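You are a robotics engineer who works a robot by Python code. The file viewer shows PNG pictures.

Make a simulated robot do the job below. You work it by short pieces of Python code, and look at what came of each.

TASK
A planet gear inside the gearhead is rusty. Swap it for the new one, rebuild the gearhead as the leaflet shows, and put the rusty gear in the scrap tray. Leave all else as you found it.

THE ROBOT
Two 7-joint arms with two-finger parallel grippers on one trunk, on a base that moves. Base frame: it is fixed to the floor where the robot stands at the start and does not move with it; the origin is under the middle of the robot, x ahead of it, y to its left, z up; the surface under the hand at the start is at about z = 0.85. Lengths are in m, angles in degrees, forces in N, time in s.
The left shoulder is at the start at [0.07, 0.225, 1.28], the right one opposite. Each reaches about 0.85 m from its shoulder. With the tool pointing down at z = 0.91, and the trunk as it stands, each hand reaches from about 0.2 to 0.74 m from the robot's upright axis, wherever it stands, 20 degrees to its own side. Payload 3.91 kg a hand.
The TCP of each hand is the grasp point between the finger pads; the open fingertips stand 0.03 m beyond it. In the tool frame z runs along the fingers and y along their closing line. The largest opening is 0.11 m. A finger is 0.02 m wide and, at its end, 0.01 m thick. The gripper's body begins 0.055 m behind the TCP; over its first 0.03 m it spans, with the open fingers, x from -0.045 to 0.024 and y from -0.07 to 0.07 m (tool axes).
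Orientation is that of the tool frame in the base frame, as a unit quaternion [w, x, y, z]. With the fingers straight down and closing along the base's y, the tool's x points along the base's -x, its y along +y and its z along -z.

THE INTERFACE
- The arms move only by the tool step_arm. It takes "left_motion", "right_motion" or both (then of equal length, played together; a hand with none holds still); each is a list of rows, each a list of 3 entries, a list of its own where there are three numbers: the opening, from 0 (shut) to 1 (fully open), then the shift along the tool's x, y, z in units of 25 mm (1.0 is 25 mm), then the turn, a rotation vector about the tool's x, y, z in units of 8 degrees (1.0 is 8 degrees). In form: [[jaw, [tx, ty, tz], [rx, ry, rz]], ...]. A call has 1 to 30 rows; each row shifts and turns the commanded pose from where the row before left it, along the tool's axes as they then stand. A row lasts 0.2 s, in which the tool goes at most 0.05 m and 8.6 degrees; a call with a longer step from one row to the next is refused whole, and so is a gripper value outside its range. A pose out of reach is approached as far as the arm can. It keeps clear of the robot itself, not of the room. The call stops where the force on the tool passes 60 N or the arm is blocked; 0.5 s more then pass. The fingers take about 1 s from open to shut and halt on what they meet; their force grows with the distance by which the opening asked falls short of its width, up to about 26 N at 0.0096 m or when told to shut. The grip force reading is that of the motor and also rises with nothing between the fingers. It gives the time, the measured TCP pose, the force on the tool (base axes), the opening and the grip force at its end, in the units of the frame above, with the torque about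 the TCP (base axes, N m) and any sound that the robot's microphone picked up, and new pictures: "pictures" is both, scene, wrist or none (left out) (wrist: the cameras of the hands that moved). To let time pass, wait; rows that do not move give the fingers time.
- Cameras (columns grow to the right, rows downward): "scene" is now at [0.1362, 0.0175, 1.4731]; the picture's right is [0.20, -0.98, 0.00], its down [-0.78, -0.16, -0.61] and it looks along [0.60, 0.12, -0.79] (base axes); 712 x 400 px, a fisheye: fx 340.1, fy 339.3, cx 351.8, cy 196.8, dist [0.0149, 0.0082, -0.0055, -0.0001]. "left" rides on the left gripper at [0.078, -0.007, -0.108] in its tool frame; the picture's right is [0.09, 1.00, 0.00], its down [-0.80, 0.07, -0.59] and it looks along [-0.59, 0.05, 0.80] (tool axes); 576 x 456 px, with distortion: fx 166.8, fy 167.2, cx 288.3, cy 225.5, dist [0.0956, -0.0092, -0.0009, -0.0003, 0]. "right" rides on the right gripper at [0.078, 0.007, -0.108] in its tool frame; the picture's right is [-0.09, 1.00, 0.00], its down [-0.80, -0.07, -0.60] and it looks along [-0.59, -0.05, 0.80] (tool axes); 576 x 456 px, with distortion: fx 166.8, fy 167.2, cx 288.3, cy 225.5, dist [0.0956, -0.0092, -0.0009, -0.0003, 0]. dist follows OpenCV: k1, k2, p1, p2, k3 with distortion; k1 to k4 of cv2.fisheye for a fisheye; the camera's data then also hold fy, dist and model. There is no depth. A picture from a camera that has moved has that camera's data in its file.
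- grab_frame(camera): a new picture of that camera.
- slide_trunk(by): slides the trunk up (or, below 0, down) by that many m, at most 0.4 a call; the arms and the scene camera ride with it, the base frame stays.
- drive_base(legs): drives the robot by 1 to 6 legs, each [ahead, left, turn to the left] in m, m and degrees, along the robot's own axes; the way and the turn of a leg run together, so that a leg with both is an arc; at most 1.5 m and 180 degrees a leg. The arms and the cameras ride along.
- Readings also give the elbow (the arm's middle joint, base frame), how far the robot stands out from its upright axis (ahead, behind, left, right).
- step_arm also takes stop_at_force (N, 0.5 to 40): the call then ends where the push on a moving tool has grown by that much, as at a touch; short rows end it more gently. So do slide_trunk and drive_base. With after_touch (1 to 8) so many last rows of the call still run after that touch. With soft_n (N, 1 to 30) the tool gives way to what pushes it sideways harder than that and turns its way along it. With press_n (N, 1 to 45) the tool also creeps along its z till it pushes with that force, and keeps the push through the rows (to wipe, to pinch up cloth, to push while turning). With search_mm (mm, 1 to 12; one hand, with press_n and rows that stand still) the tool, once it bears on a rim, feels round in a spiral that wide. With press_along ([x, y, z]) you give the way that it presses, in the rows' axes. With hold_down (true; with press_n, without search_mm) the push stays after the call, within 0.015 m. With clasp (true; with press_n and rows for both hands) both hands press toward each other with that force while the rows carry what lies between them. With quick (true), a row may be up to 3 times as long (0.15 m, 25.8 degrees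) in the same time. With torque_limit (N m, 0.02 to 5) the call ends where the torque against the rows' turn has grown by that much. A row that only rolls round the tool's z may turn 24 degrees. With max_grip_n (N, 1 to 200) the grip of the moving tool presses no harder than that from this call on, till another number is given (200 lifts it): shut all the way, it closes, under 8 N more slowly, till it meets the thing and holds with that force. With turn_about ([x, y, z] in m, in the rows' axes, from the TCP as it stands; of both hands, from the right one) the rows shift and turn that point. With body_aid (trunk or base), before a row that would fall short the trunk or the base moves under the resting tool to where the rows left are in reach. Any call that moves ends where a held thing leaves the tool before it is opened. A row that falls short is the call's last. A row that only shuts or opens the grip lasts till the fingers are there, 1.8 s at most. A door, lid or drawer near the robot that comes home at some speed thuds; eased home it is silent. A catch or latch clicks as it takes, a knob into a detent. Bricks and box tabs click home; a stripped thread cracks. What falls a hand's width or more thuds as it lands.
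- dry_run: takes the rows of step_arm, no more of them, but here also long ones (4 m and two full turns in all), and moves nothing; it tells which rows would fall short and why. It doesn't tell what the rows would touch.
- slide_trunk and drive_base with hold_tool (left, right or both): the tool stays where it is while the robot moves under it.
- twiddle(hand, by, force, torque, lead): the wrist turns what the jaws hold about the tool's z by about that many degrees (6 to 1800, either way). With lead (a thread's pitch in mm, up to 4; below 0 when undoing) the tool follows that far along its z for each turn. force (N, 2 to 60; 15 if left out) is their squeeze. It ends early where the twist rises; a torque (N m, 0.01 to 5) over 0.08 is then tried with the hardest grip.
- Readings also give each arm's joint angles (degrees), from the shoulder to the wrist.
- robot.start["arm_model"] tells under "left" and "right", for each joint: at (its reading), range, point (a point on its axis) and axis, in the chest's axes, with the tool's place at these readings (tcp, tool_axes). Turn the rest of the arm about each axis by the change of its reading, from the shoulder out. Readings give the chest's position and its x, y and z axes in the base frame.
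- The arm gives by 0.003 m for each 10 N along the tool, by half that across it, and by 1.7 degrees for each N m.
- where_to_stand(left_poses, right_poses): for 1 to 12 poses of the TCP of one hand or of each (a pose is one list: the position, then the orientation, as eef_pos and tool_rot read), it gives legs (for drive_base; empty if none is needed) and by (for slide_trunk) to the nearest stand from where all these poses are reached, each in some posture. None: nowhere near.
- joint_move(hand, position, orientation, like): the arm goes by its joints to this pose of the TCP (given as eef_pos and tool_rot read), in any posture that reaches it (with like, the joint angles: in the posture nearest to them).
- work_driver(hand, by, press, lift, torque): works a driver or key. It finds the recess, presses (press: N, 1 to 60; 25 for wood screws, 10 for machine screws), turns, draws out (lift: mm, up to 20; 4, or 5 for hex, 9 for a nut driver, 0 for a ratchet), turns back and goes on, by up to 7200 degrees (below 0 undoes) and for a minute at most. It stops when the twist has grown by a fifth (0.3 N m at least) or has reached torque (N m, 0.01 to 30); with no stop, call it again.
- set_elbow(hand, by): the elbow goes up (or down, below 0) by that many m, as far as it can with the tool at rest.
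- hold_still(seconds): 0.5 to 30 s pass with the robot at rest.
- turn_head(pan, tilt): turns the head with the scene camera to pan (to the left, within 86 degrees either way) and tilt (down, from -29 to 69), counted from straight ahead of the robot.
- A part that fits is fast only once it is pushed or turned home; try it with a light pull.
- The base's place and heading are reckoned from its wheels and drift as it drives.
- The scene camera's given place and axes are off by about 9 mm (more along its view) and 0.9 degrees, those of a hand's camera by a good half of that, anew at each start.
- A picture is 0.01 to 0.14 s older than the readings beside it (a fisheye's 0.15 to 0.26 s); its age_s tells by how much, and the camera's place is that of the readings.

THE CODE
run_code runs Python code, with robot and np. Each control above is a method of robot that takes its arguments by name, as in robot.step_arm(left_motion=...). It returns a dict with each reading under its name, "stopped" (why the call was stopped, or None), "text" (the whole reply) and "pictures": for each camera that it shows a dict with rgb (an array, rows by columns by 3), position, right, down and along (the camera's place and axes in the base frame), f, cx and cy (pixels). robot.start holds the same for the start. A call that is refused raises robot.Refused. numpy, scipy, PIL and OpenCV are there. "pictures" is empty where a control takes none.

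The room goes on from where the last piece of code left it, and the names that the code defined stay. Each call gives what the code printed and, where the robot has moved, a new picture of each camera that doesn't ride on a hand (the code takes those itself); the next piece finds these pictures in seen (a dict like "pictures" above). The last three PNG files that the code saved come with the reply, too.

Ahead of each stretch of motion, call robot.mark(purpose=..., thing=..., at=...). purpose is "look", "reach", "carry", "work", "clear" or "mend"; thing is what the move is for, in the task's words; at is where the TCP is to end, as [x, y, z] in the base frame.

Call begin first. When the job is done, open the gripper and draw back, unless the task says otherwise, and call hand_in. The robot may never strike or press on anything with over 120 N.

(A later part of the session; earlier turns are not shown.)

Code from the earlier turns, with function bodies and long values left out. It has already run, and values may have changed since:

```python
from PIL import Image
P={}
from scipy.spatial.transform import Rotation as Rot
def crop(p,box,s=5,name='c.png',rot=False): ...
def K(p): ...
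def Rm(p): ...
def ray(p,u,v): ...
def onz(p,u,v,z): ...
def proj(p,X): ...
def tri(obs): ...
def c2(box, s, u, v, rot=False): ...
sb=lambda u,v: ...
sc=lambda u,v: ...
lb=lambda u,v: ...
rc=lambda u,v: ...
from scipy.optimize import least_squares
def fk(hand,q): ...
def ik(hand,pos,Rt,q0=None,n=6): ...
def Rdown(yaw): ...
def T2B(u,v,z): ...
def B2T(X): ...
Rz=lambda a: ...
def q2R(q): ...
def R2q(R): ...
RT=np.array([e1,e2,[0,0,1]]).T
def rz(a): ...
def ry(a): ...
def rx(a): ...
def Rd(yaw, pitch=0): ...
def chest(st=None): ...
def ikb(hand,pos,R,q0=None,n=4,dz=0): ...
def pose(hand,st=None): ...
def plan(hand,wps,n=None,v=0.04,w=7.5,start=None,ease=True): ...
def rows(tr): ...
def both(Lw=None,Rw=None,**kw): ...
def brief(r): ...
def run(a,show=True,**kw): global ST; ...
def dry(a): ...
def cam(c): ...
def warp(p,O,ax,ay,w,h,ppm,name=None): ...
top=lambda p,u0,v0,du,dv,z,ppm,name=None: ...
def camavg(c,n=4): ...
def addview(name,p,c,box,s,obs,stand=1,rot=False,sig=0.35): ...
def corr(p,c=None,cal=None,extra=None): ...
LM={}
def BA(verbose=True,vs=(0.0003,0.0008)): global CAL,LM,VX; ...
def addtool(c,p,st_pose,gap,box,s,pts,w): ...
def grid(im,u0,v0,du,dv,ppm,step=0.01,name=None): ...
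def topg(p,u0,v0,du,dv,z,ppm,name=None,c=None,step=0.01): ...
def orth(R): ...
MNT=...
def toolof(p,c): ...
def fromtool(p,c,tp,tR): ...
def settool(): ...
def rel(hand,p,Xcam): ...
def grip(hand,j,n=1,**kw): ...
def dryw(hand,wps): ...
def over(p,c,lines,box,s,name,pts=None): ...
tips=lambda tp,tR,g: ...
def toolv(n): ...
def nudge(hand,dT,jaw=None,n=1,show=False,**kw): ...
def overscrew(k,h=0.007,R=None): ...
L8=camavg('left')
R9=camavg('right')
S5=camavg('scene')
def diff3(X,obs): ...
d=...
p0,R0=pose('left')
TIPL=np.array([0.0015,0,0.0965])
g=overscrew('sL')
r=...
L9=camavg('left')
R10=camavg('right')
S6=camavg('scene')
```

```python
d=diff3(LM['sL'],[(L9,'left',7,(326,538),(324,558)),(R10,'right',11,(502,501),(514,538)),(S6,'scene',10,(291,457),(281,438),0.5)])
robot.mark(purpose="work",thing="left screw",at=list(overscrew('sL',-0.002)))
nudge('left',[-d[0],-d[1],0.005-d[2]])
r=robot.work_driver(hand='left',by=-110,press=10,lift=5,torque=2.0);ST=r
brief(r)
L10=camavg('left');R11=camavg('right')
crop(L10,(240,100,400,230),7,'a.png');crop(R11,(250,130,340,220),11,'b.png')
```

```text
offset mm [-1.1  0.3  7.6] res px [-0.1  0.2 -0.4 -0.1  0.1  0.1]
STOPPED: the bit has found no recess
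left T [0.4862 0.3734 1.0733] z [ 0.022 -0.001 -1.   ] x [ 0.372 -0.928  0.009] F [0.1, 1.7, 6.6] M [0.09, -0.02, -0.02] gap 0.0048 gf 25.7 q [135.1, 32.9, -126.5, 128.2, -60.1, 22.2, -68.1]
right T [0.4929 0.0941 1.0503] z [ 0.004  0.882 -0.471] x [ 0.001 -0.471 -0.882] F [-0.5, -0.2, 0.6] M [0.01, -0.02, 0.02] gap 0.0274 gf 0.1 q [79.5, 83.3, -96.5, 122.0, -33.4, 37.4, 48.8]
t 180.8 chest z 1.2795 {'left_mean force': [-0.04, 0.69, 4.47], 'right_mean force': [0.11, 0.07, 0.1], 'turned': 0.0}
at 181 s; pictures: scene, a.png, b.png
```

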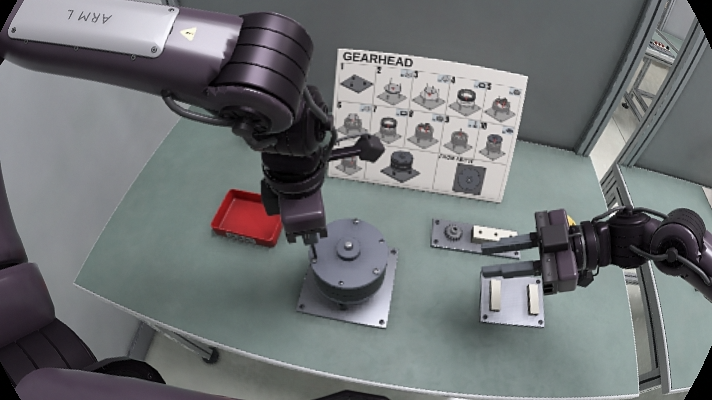

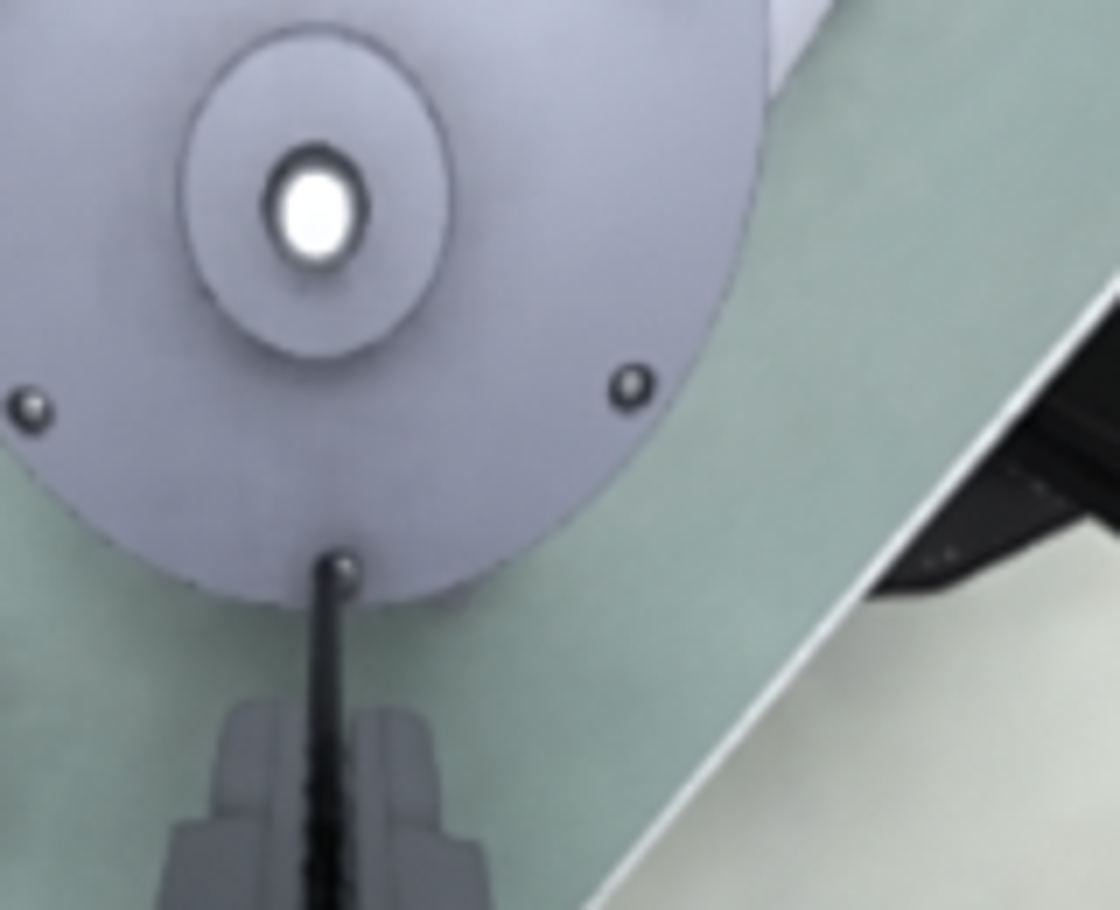

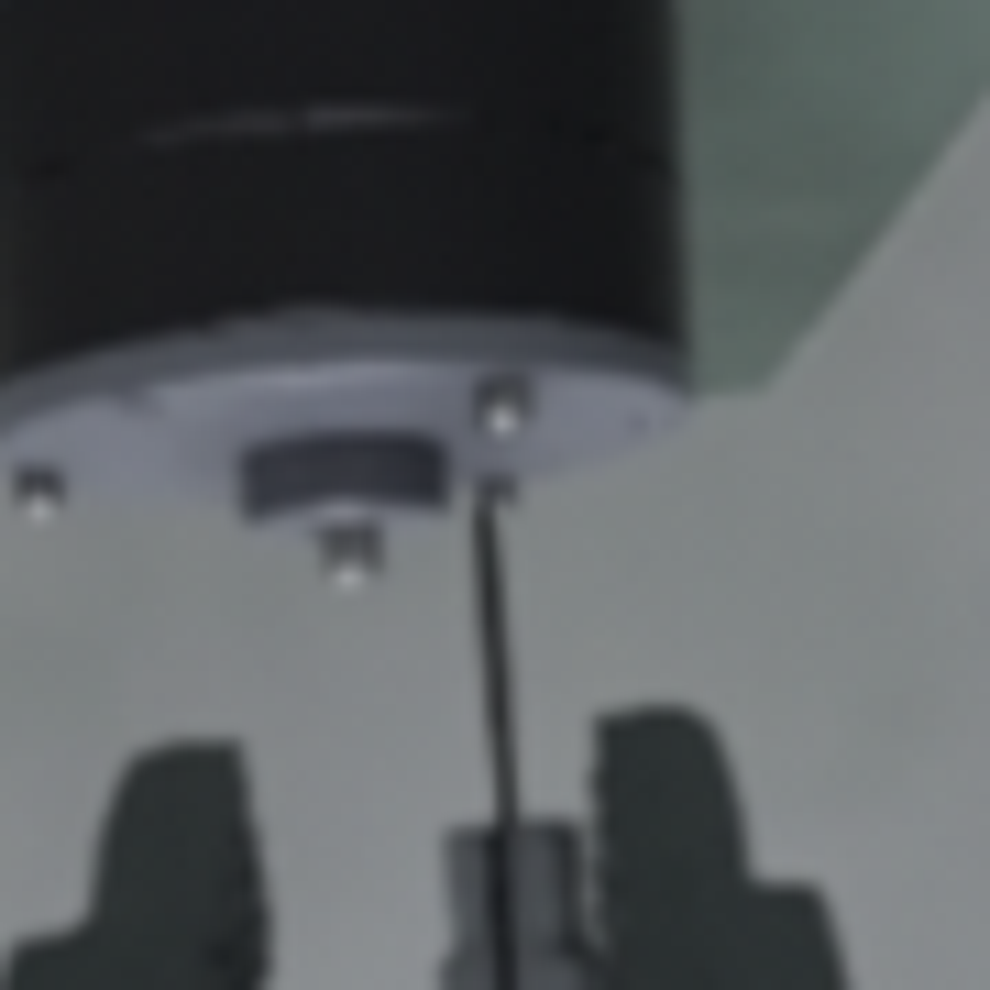

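```python
def camtool(c):
    """camera pose in the tool frame (calibrated)"""
    t,Rc_=MNT[c];q=dict(position=t,right=Rc_[:,0],down=Rc_[:,1],along=Rc_[:,2]);p=dict(P[c]);p.update(q);return corr(p,c)
CTL=camtool('left');CTR=camtool('right')
uv=c2((240,100,400,230),7,324,558);print('tip in tool',onz(CTL,*uv,0.096).round(4))
TIPL=onz(CTL,*uv,0.096)
d=diff3(LM['sL'],[(L10,'left',7,(338,570),(324,563)),(R11,'right',11,(496,500),(485,499))])
p0,R0=pose('left');tip0=p0+R0@TIPL
tipg=tip0-RT@np.array([d[0],d[1],0])+[0,0,0.003]
g=tipg-Rd(-180)@TIPL
robot.mark(purpose="mend",thing="left screw",at=list(g))
r=run(both(Lw=[(p0+[0,0,0.004],R0,0,0.004),(g,Rd(-180),0)],w=8.4))
L9=camavg('left');R10=camavg('right');S6=camavg('scene')
crop(L9,(266,160,306,200),24,'a.png');crop(R10,(275,155,315,215),16,'b.png');crop(S6,(295,235,335,275),20,'c.png')
```

```text
tip in tool [ 0.0034 -0.0005  0.096 ]
offset mm [ 2.7  0.2 -0.5] res px [ 0.1  0.  -0.1 -0. ]
left T [0.4838 0.3704 1.0753] z [ 0.005 -0.005 -1.   ] x [ 1.    -0.003  0.005] F [0.3, -0.5, -1.1] M [0.01, -0.01, 0.02] gap 0.0048 gf 25.5 q [130.2, 35.1, -120.6, 127.7, -65.6, 21.6, -1.2]
right T [0.4934 0.0939 1.0501] z [ 0.008  0.883 -0.47 ] x [ 0.001 -0.47  -0.883] F [0.5, -0.5, 0.0] M [-0.02, -0.01, 0.01] gap 0.0274 gf 0.1 q [79.5, 83.4, -96.5, 122.1, -33.4, 37.4, 48.8]
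t 183.4 chest z 1.2772 {"left joints allow a turn about the tool's z of": [180.0, -170.0]}
at 183 s; pictures: scene, a.png, b.png, c.png
```

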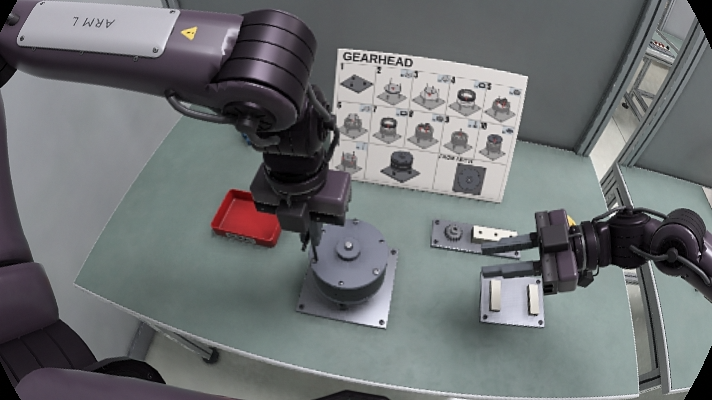

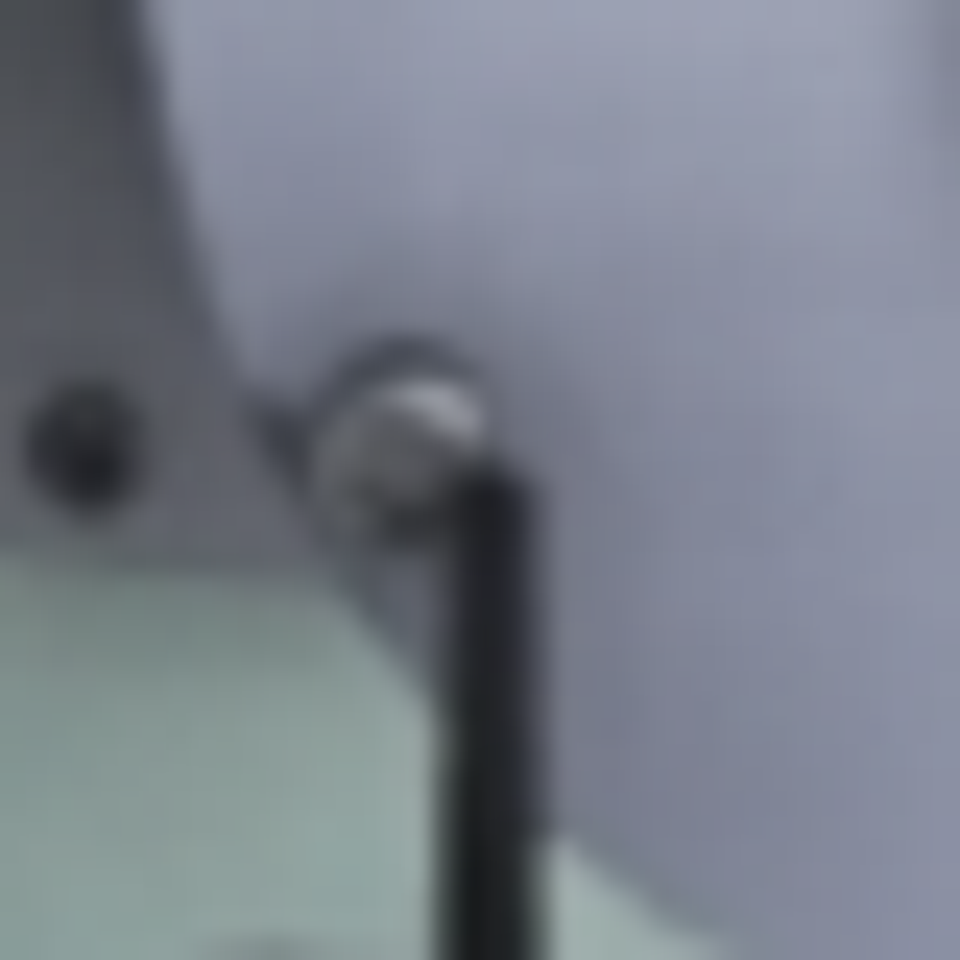

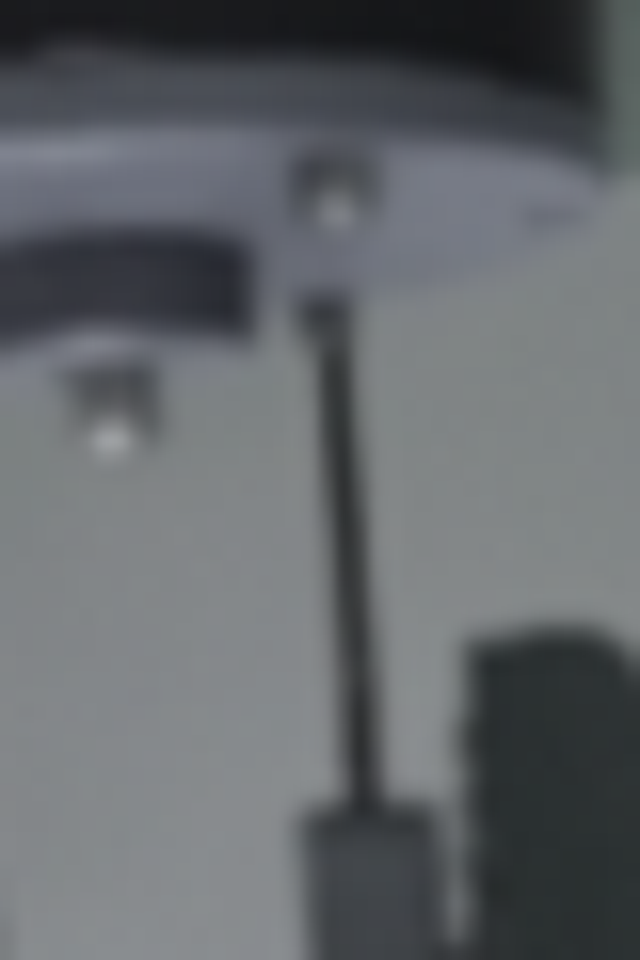

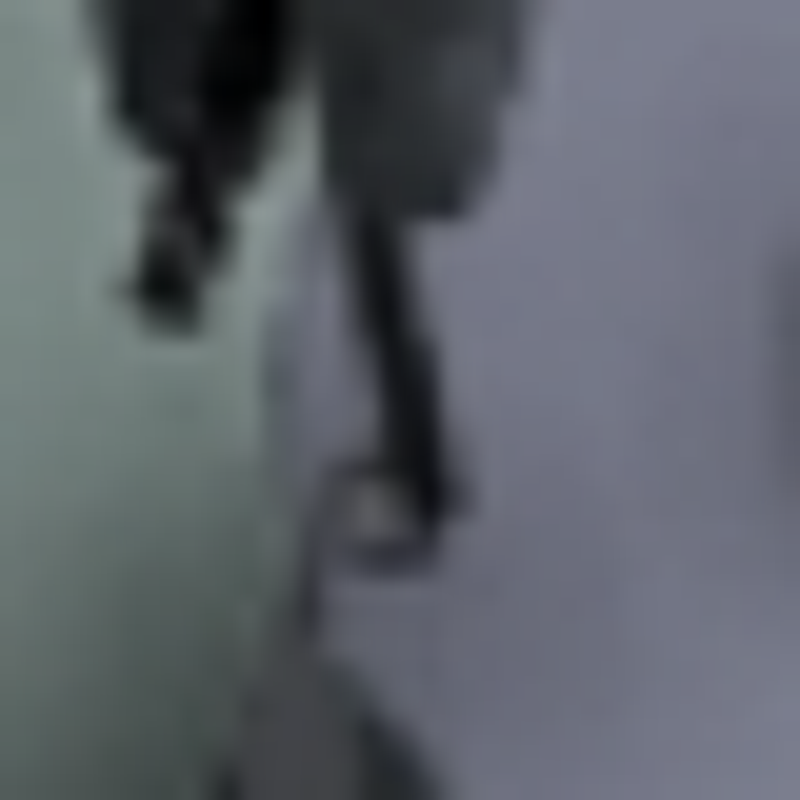

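```python
d=diff3(LM['sL'],[(L9,'left',24,(400,464),(492,500)),(R10,'right',16,(325,335),(334,348)),(S6,'scene',20,(378,508),(425,500),0.4)])
nudge('left',[-d[0],-d[1],0.0],n=2,show=True)
def keypics(sbox):
    a=camavg('left');b=camavg('right');c=camavg('scene')
    return a,b,c
L9,R10,S6=keypics(None)
def mosaic(items,name):
    ims=[]
    for p,box,s in items:
        rgb=p['rgb'] if isinstance(p,dict) else p
        ims.append(Image.fromarray(rgb).crop(box).resize(((box[2]-box[0])*s,(box[3]-box[1])*s),Image.BICUBIC))
    W=sum(i.width for i in ims);H=max(i.height for i in ims);o=Image.new('RGB',(W,H));x=0
    for i in ims:o.paste(i,(x,0));x+=i.width
    o.save(name)
mosaic([(L9,(274,165,298,195),20),(R10,(284,160,308,190),20),(S6,(302,243,326,273),20)],'a.png')
```

```text
offset mm [-0.6 -4.9  2.6] res px [-0.1  0.1 -0.2  0.   0.1  0.2]
left T [0.4837 0.3754 1.074 ] z [ 0.005 -0.005 -1.   ] x [ 1.    -0.005  0.005] F [0.2, 0.2, 0.3] M [0.0, 0.0, 0.01] gap 0.0048 gf 26.0 q [130.3, 36.0, -121.1, 128.0, -65.7, 21.3, -2.0]
right T [0.4934 0.0942 1.0502] z [ 0.004  0.882 -0.471] x [ 0.001 -0.471 -0.882] F [-0.5, 1.2, 0.4] M [0.01, 0.0, -0.01] gap 0.0274 gf 0.0 q [79.5, 83.4, -96.5, 122.1, -33.4, 37.4, 48.8]
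t 184.1 chest z 1.2772 {"left joints allow a turn about the tool's z of": [170.0, -170.0]}
at 184 s; pictures: scene, a.png
```

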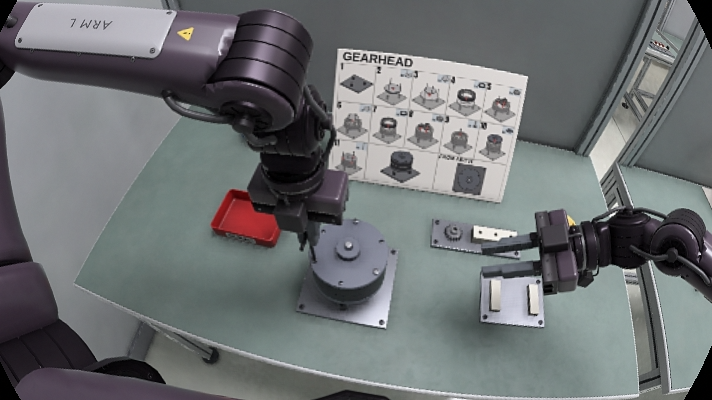

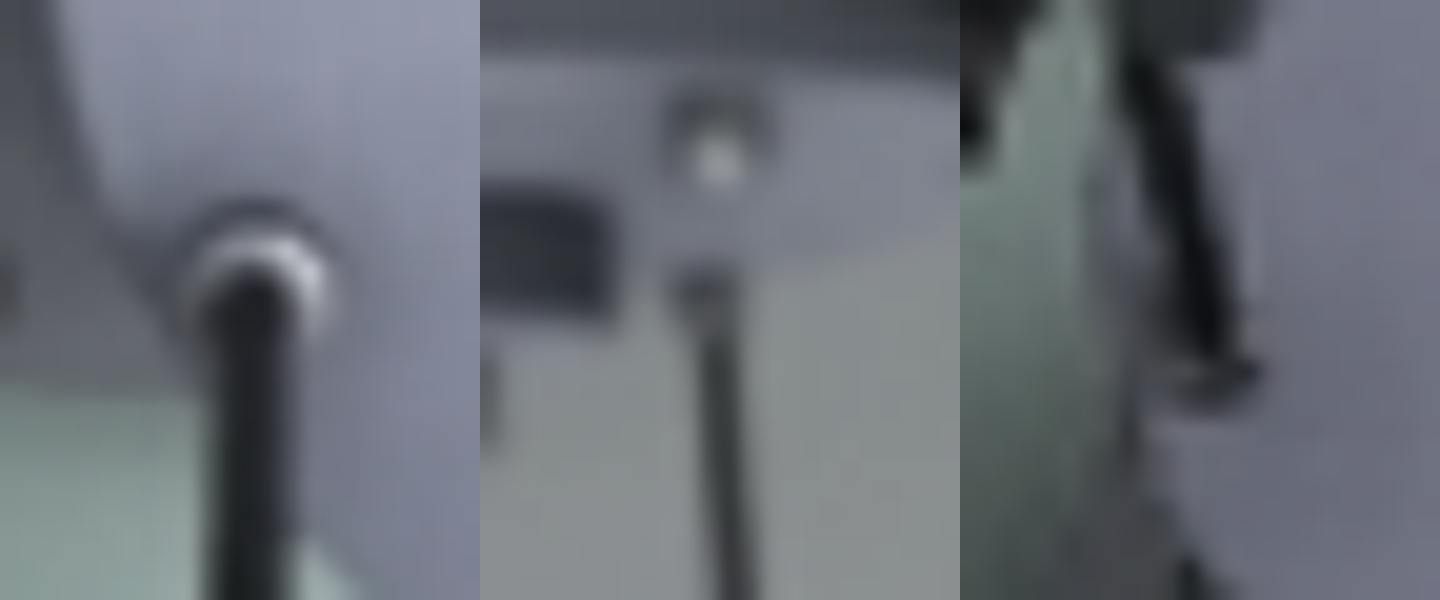

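```python
TIPL=np.array([0.0014,-0.0004,0.096])
robot.mark(purpose="work",thing="left screw",at=list(pose('left')[0]-[0,0,0.005]))
z0=[0.0,[0,0,0],[0,0,0]]
r=run({'left_motion':[z0]*4+[[0.0,[0,0,0],[0,0,-0.5]]]*18},press_n=6,torque_limit=0.15,turn_about=list(TIPL))
print(r['text'][-500:])
L9,R10,S6=keypics(None)
mosaic([(L9,(274,165,298,195),20),(R10,(284,160,308,190),20),(S6,(302,243,326,273),20)],'a.png')
```

```text
left T [0.4853 0.3737 1.0706] z [ 0.007 -0.004 -1.   ] x [ 0.313  0.95  -0.002] F [0.4, 0.6, 6.9] M [0.12, 0.0, -0.01] gap 0.0048 gf 26.1 q [122.6, 38.1, -113.5, 126.7, -72.6, 18.2, 68.4]
right T [0.4932 0.0939 1.0502] z [ 0.008  0.883 -0.47 ] x [ 0.001 -0.47  -0.883] F [-0.1, 0.1, -0.1] M [-0.02, 0.0, -0.01] gap 0.0274 gf 0.0 q [79.5, 83.3, -96.5, 122.0, -33.4, 37.4, 48.8]
t 189.0 chest z 1.2773 {"left joints allow a turn about the tool's z of": [250.0, -100.0]}
ht_finger_gap: 0.0274
right_gripper_force: 0.0
right_joint angles: [79.5, 83.3, -96.5, 122.0, -33.4, 37.4, 48.8]
right_elbow: [0.1114, -0.3369, 1.2669]
left joints allow a turn about the tool's z of: [250.0, -100.0]
trunk travel left (down, up): [-0.773, 0.167]
robot x, y, heading: [0.1928, 0.19, -21.9]
stands out: [0.441, 0.265, 0.468, 0.59]
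chest position: [0.197, 0.1898, 1.2773]
chest axes: [[0.9266, -0.376, -0.0028], [0.376, 0.9266, 0.001], [0.0022, -0.002, 1.0]]
head pan, tilt: [11.4, 52.4]
at 189 s; pictures: scene, a.png
```

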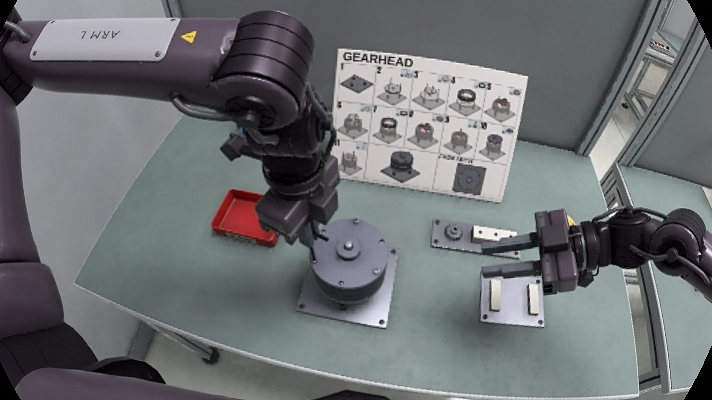

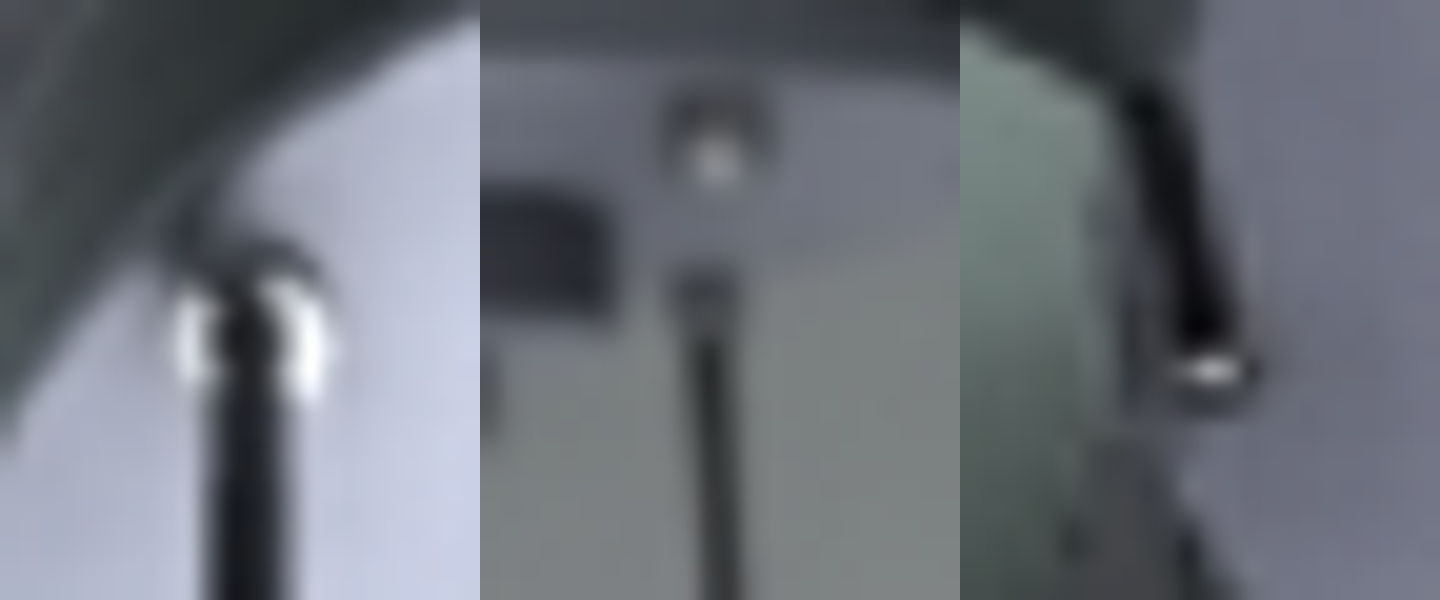

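```python
ks=['sB','sF','sL','pF','pR','pB','shaft','gFL','gBL','gFR','gBR']
over(L9,'left',[],(190,60,400,270),5,'a.png',pts=None)
over(L10,'left',[],(190,20,400,230),5,'b.png',pts=None)
for p in (L9,L10): print({k:((proj(corr(p,'left'),LM[k])[0]+.5-[190,60 if p is L9 else 20])*5).round(0).tolist() for k in ks})
```

```text
{'sB': [842.0, 714.0], 'sF': [555.0, 904.0], 'sL': [484.0, 609.0], 'pF': [427.0, 783.0], 'pR': [735.0, 862.0], 'pB': [717.0, 547.0], 'shaft': [635.0, 792.0], 'gFL': [338.0, 435.0], 'gBL': [786.0, 315.0], 'gFR': [447.0, 790.0], 'gBR': [786.0, 726.0]}
{'sB': [197.0, 358.0], 'sF': [747.0, 325.0], 'sL': [490.0, 815.0], 'pF': [700.0, 677.0], 'pR': [459.0, 101.0], 'pB': [273.0, 694.0], 'shaft': [474.0, 556.0], 'gFL': [569.0, 810.0], 'gBL': [191.0, 606.0], 'gFR': [844.0, 347.0], 'gBR': [346.0, -73.0]}
at 189 s; pictures: a.png, b.png
```

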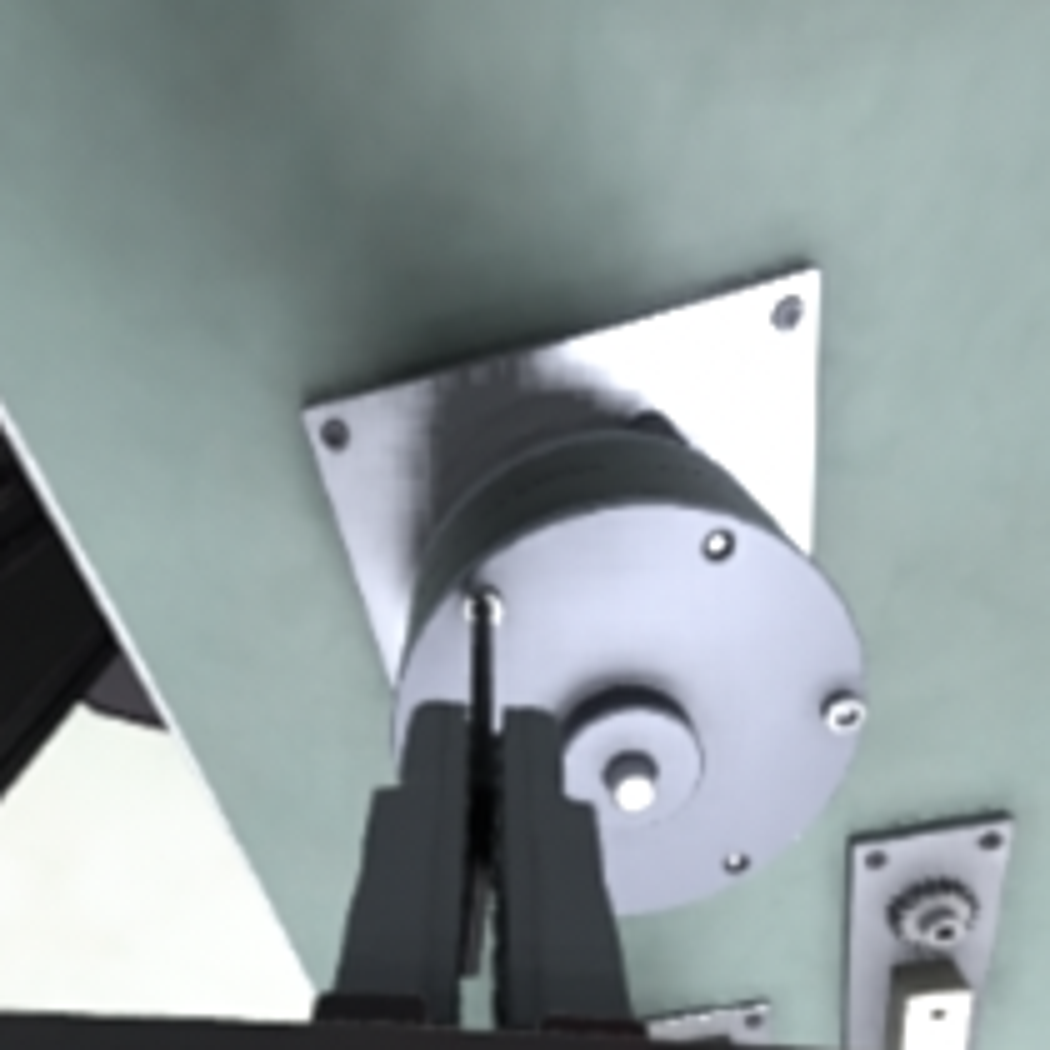

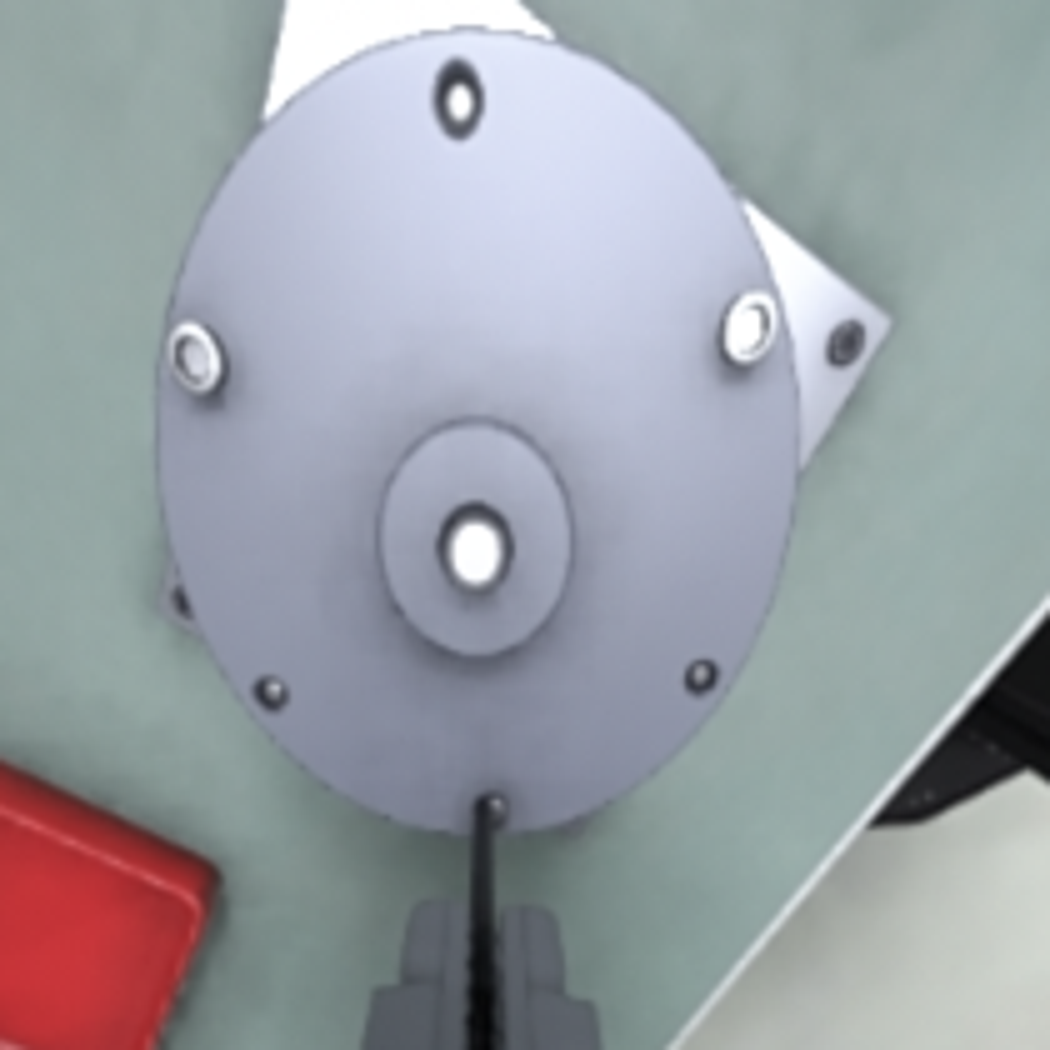

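```python
def pnp(p,c,box,s,obs,sig=0.3,lm=None,vs=(0.0015,0.002),show=True):
    lm=lm or LM;ks=list(obs);X=np.array([lm[k] for k in ks]);uv=np.array([c2(box,s,*obs[k]) if box else obs[k] for k in ks])
    f=lambda x:np.r_[((proj(corr(p,c,None,x),X)-uv)/sig).ravel(),x[:3]/vs[0],x[3:]/vs[1]]
    so=least_squares(f,np.zeros(6),x_scale=0.001,loss='soft_l1',f_scale=2);x=so.x;q=corr(p,c,None,x)
    if c!='scene':
        tp,tR=toolof(p,c);Re=Rot.from_rotvec(x[3:]).as_matrix();c0=corr(p,c)['position']
        q['tp'],q['tR']=c0+x[:3]+Re@(tp-c0),Re@tR
    if show: print('pnp res',(f(x)[:-6]*sig).round(1).tolist(),'d mm',(x[:3]*1000).round(1),'TCP',B2T(q['tp']).round(4) if c!='scene' else '')
    return q
qa=pnp(L9,'left',(190,60,400,270),5,dict(sB=(845,714),pB=(717,545),pR=(736,862),shaft=(633,792),gFL=(335,434),gBL=(787,313),rFL=(876,860),rBL=(991,840),gear=(944,932),h1=(938,1014)))
qb=pnp(L10,'left',(190,20,400,230),5,dict(sB=(195,357),sF=(749,326),pF=(701,676),pR=(459,99),pB=(271,692),shaft=(475,553),gFR=(846,343)))
for q in (qa,qb): print('screw top in tool frame',(q['tR'].T@(LM['sL']-q['tp'])*1000).round(1))
mosaic([(R11,(280,165,312,215),16),(R10,(280,165,312,215),16)],'a.png')
mosaic([(L10,(274,165,298,195),20),(L9,(274,165,298,195),20),(L8,(274,165,298,195),20)],'b.png')
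```

```text
pnp res [-0.3, -0.2, 0.1, 0.1, -0.1, 0.2, 0.4, 0.1, 0.3, -0.1, -0.1, -0.2, -0.1, -0.1, -0.3, 0.2, 0.1, 0.2, -0.0, -0.2] d mm [-0.  -1.  -1.2] TCP [0.4848 0.3727 1.0704]
pnp res [0.2, -0.2, -0.2, -0.5, -0.0, 0.0, 0.0, -0.2, 0.3, 0.3, -0.2, 0.4, -0.2, 0.4] d mm [-0.  -0.1 -0.4] TCP [0.4859 0.3746 1.0741]
screw top in tool frame [ 2.2 -0.  93.1]
screw top in tool frame [-0.8  2.2 96.7]
at 189 s; pictures: a.png, b.png
```

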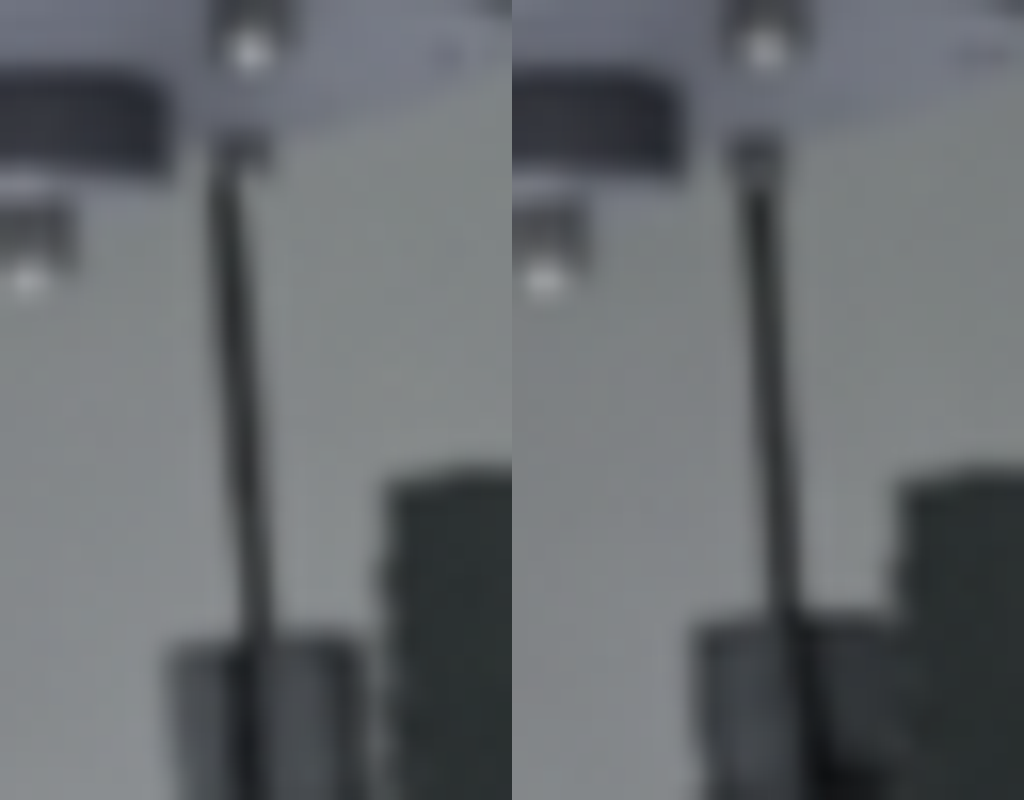

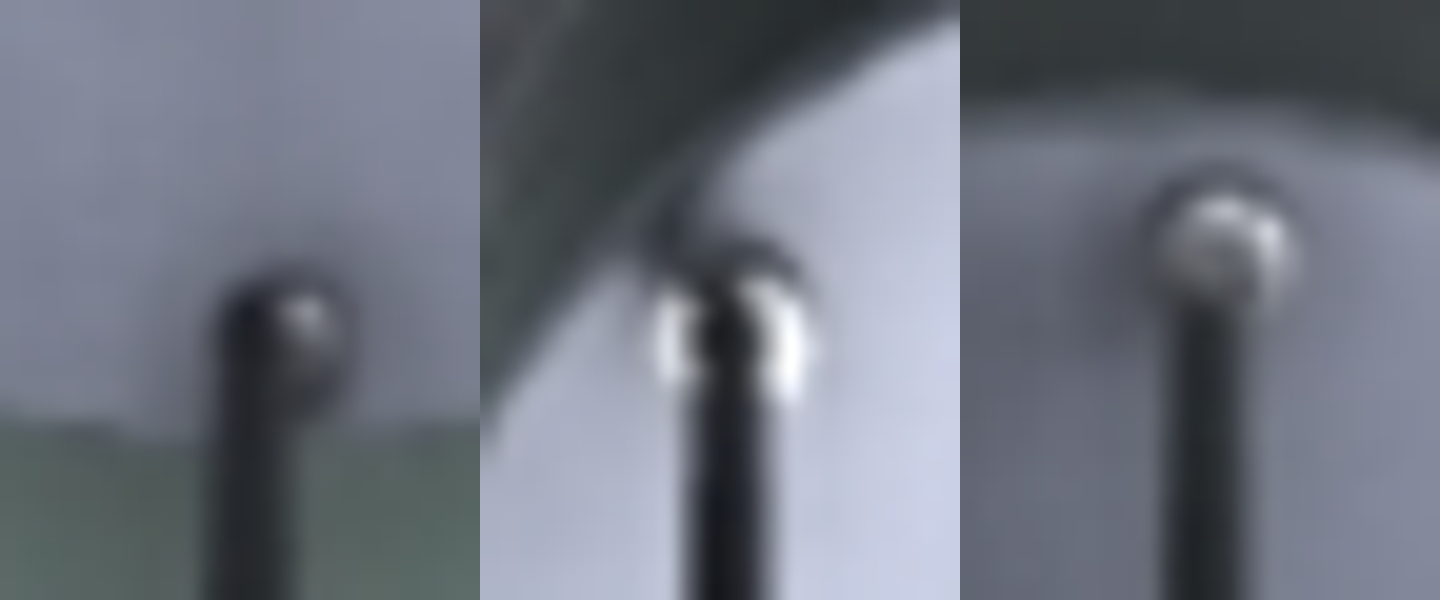

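```python
TIPL=np.array([0.002,-0.0002,0.0967])
p0,R0=pose('left');PARK=(T2B(0.42,0.62,1.10),Rd(-100,18))
g=T2B(0.4845,0.2729,1.022)
Lw=[(p0+[0,0,0.014],R0,0,0.008),(T2B(0.46,0.48,1.105),Rd(-104,5),0),(PARK[0],PARK[1],0)]
Rw=[(T2B(0.492,0.11,1.055),Rd(-270,50),0.25,0.006),(T2B(0.487,0.22,1.06),Rd(-270,10),0.22),(g+[0,0,0.015],Rd(-270),0.2),(g,None,0.2,0.015)]
dryw('left',Lw);dryw('right',Rw)
robot.mark(purpose="reach",thing="front screw",at=list(g))
r=run(both(Lw=Lw,Rw=Rw))
Ra=camavg('right');La=camavg('left')
crop(Ra,(200,130,380,270),6,'a.png');crop(La,(180,130,400,280),5,'b.png')
```

```text
left left hand would fall short: row 3 (row 3: joint 3, 5 at its end (1 is at the shoulder); short by 0.09 m and 9.0 degrees; another posture of the arm reaches the last pose; with body_aid the robot looks for a place from which the rows are in reach)
right every row is in reach
left T [0.4454 0.535  1.0995] z [-0.044 -0.172 -0.984] x [ 0.211  0.961 -0.177] F [-0.3, 0.8, -1.2] M [0.02, 0.01, 0.0] gap 0.0048 gf 26.2 q [159.4, 76.5, -145.4, 132.7, -84.5, 26.5, 39.4]
right T [0.4867 0.2236 1.0578] z [-0.002  0.172 -0.985] x [ 0.002 -0.985 -0.172] F [0.6, 0.2, 0.1] M [-0.03, -0.01, 0.01] gap 0.0239 gf 0.2 q [105.3, 29.3, -97.0, 119.3, -73.8, 11.7, 91.5]
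t 192.1 chest z 1.2756 {'left hand out of reach, approached as far as the arm can': 'row 9 (row 9: joint 3, 5 at its end (1 is at the shoulder); short by 0.015 m and 1.0 degrees)', "left joints allow a turn about the tool's z of": [210.0, -130.0], "right joints allow a turn about the tool's z of": [80.0, -270.0]}
at 192 s; pictures: scene, a.png, b.png
```

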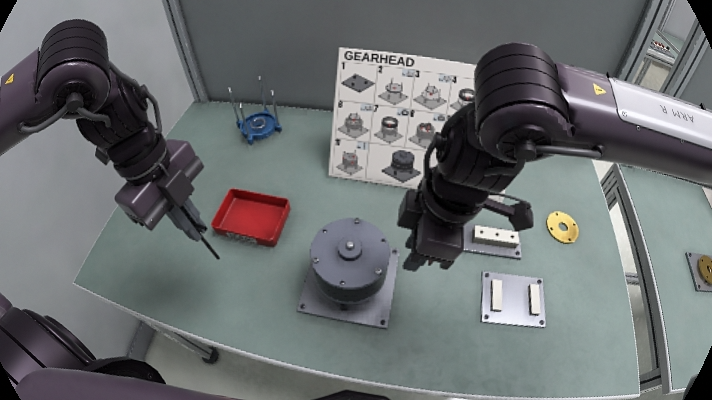

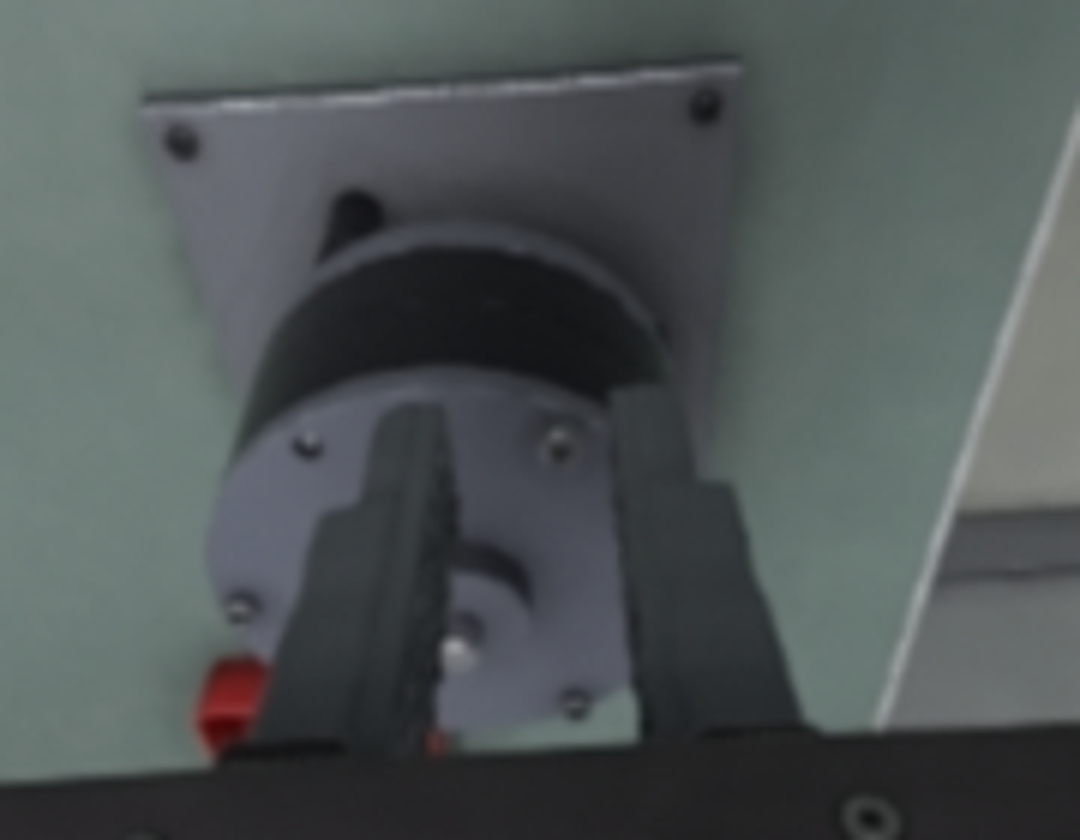

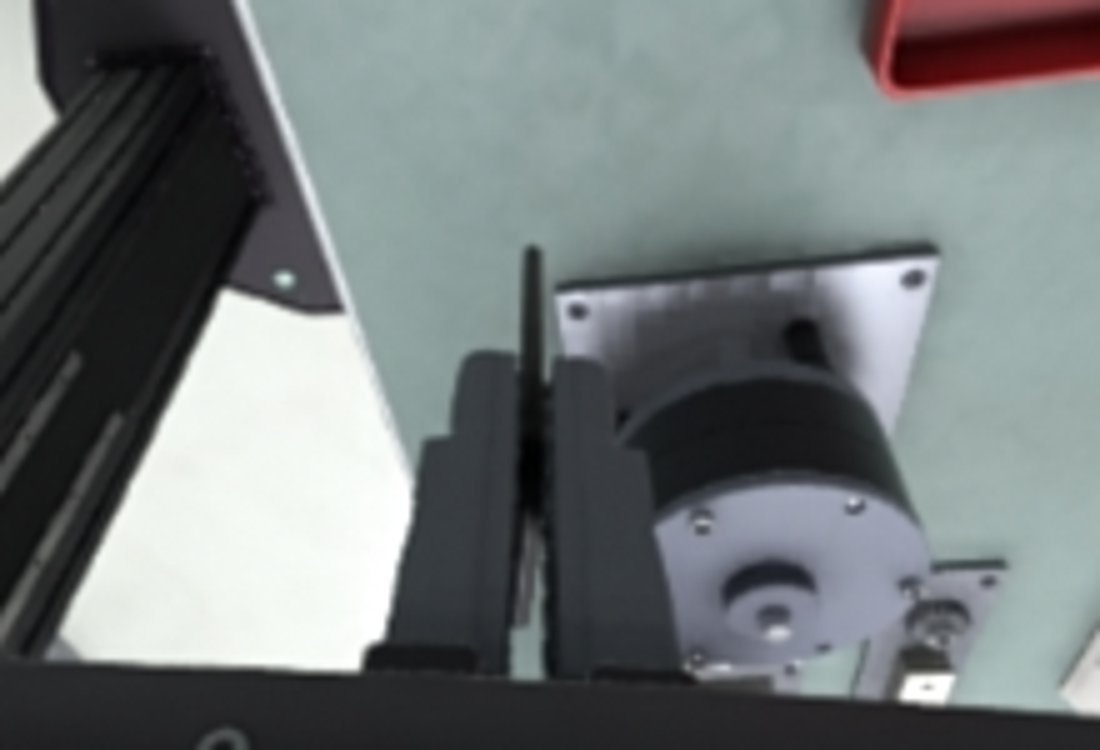

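```python
def dryw(hand,wps):
    tr=[(*pose(hand),0)]
    for wp in wps: tr.append((wp[0] if wp[0] is not None else tr[-1][0],wp[1] if wp[1] is not None else tr[-1][1],0.5))
    t=robot.dry_run(**{hand+'_motion':rows(tr)})['text'];ok=t.strip().startswith('every row is in reach')
    if not ok: print(hand,t)
    return ok
def go(Lw=None,Rw=None,kw={},**k):
    assert (not Lw or dryw('left',Lw)) and (not Rw or dryw('right',Rw))
    return run(both(Lw=Lw,Rw=Rw,**k),**kw)
for c in [(0.50,0.60,1.09,10),(0.52,0.62,1.08,10),(0.50,0.62,1.06,10),(0.48,0.62,1.04,10),(0.54,0.62,1.08,15),(0.50,0.62,1.06,0)]:
    print(c,dryw('left',[(T2B(*c[:3]),Rd(-100,c[3]))]))
qa=pnp(Ra,'right',(200,130,380,270),6,dict(gBR=(181,143),gFR=(706,105),pR=(307,443),sB=(239,608),shaft=(459,654),pF=(575,705),sF=(558,443)))
```

```text
left left hand would fall short: row 1 (row 1: joint 3, 5 at its end (1 is at the shoulder); short by 0.064 m and 2.0 degrees; another posture of the arm reaches the last pose; with body_aid the robot looks for a place from which the rows are in reach)
(0.5, 0.6, 1.09, 10) False
(0.52, 0.62, 1.08, 10) True
left left hand would fall short: row 1 (row 1: joint 3, 5 at its end (1 is at the shoulder); short by 0.097 m and 3.0 degrees; another posture of the arm reaches the last pose; with body_aid the robot looks for a place from which the rows are in reach)
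(0.5, 0.62, 1.06, 10) False
left left hand would fall short: row 1 (row 1: joint 3, 5 at its end (1 is at the shoulder); short by 0.098 m and 3.0 degrees; another posture of the arm reaches the last pose; with body_aid the robot looks for a place from which the rows are in reach)
(0.48, 0.62, 1.04, 10) False
(0.54, 0.62, 1.08, 15) True
left left hand would fall short: row 1 (row 1: joint 3, 5 at its end (1 is at the shoulder); short by 0.085 m and 8.0 degrees; another posture of the arm reaches the last pose; with body_aid the robot looks for a place from which the rows are in reach)
(0.5, 0.62, 1.06, 0) False
pnp res [-0.2, -0.2, -0.1, 0.5, 0.2, 0.2, 0.2, 0.4, -0.7, 0.0, 16.7, -21.9, -0.1, -0.0] d mm [-0.5  2.3  0.7] TCP [0.4873 0.2241 1.0628]
at 192 s; pictures: scene
```

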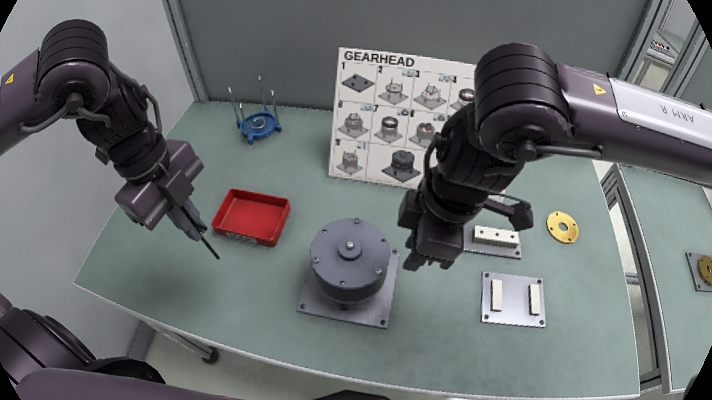

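```python
qa=pnp(Ra,'right',(200,130,380,270),6,dict(gBR=(181,143),gFR=(706,105),pR=(307,443),sB=(239,608),shaft=(459,654),sL=(575,705),sF=(558,443)))
for c in [(0.52,0.70,1.08,10),(0.50,0.72,1.08,10),(0.54,0.70,1.08,15)]:
    print(c,dryw('left',[(T2B(0.53,0.60,1.085),Rd(-100,10)),(T2B(*c[:3]),Rd(-100,c[3]))]))
```

```text
pnp res [-0.2, -0.2, -0.0, 0.3, 0.3, 0.1, 0.3, 0.3, -0.5, -0.1, 0.1, -0.0, 0.0, -0.2] d mm [-0.1  2.5  0.7] TCP [0.4876 0.2244 1.0627]
left left hand would fall short: row 2 (row 2: joint 3, 5 at its end (1 is at the shoulder); short by 0.057 m and 0.0 degrees; another posture of the arm reaches the last pose; with body_aid the robot looks for a place from which the rows are in reach)
(0.52, 0.7, 1.08, 10) False
left left hand would fall short: row 2 (row 2: joint 3, 5 at its end (1 is at the shoulder); short by 0.087 m and 0.0 degrees; another posture of the arm reaches the last pose; with body_aid the robot looks for a place from which the rows are in reach)
(0.5, 0.72, 1.08, 10) False
left left hand would fall short: row 2 (row 2: joint 3, 5 at its end (1 is at the shoulder); short by 0.028 m and 1.0 degrees; another posture of the arm reaches the last pose; with body_aid the robot looks for a place from which the rows are in reach)
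(0.54, 0.7, 1.08, 15) False
at 192 s; pictures: scene
```

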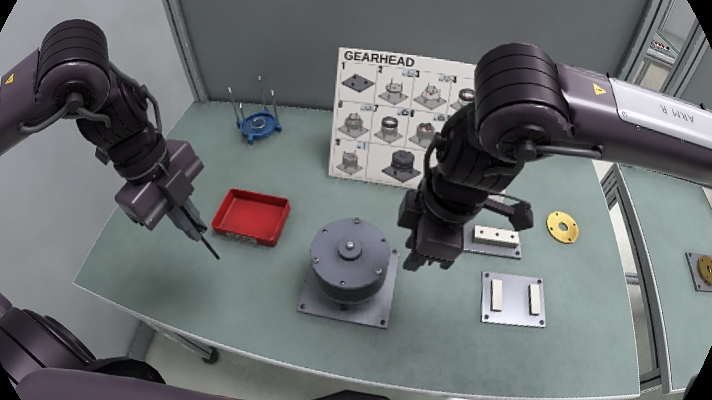

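```python
g=T2B(0.4840,0.2724,1.017)
robot.mark(purpose="reach",thing="front screw",at=list(g))
r=go(Rw=[(g+[0,0,0.02],Rd(-270),0.2),(g,None,0.18,0.012)],v=0.03)
Ra=camavg('right')
over(Ra,'right',[],(200,110,380,270),6,'a.png',pts=[LM[k] for k in ks])
print({k:((proj(corr(Ra,'right'),LM[k])[0]+.5-[200,110])*6).round(0).tolist() for k in ks})
```

```text
left T [0.4454 0.5356 1.0994] z [-0.044 -0.172 -0.984] x [ 0.211  0.961 -0.177] F [0.2, -1.1, 0.0] M [0.01, 0.02, -0.04] gap 0.0048 gf 26.6 q [159.3, 76.4, -145.4, 132.8, -84.4, 26.5, 39.5]
right T [0.4853 0.2698 1.0175] z [ 0.003 -0.002 -1.   ] x [ 0.002 -1.     0.002] F [-1.1, -0.3, 0.6] M [0.03, 0.0, 0.0] gap 0.0203 gf 0.0 q [110.3, 8.7, -108.3, 108.7, -69.4, 14.0, 99.0]
t 194.1 chest z 1.2767 {"right joints allow a turn about the tool's z of": [70.0, -280.0]}
{'sB': [132.0, 800.0], 'sF': [547.0, 554.0], 'sL': [575.0, 944.0], 'pF': [706.0, 756.0], 'pR': [218.0, 559.0], 'pB': [327.0, 939.0], 'shaft': [409.0, 853.0], 'gFL': [703.0, 717.0], 'gBL': [264.0, 740.0], 'gFR': [729.0, 226.0], 'gBR': [117.0, 265.0]}
at 194 s; pictures: scene, a.png
```

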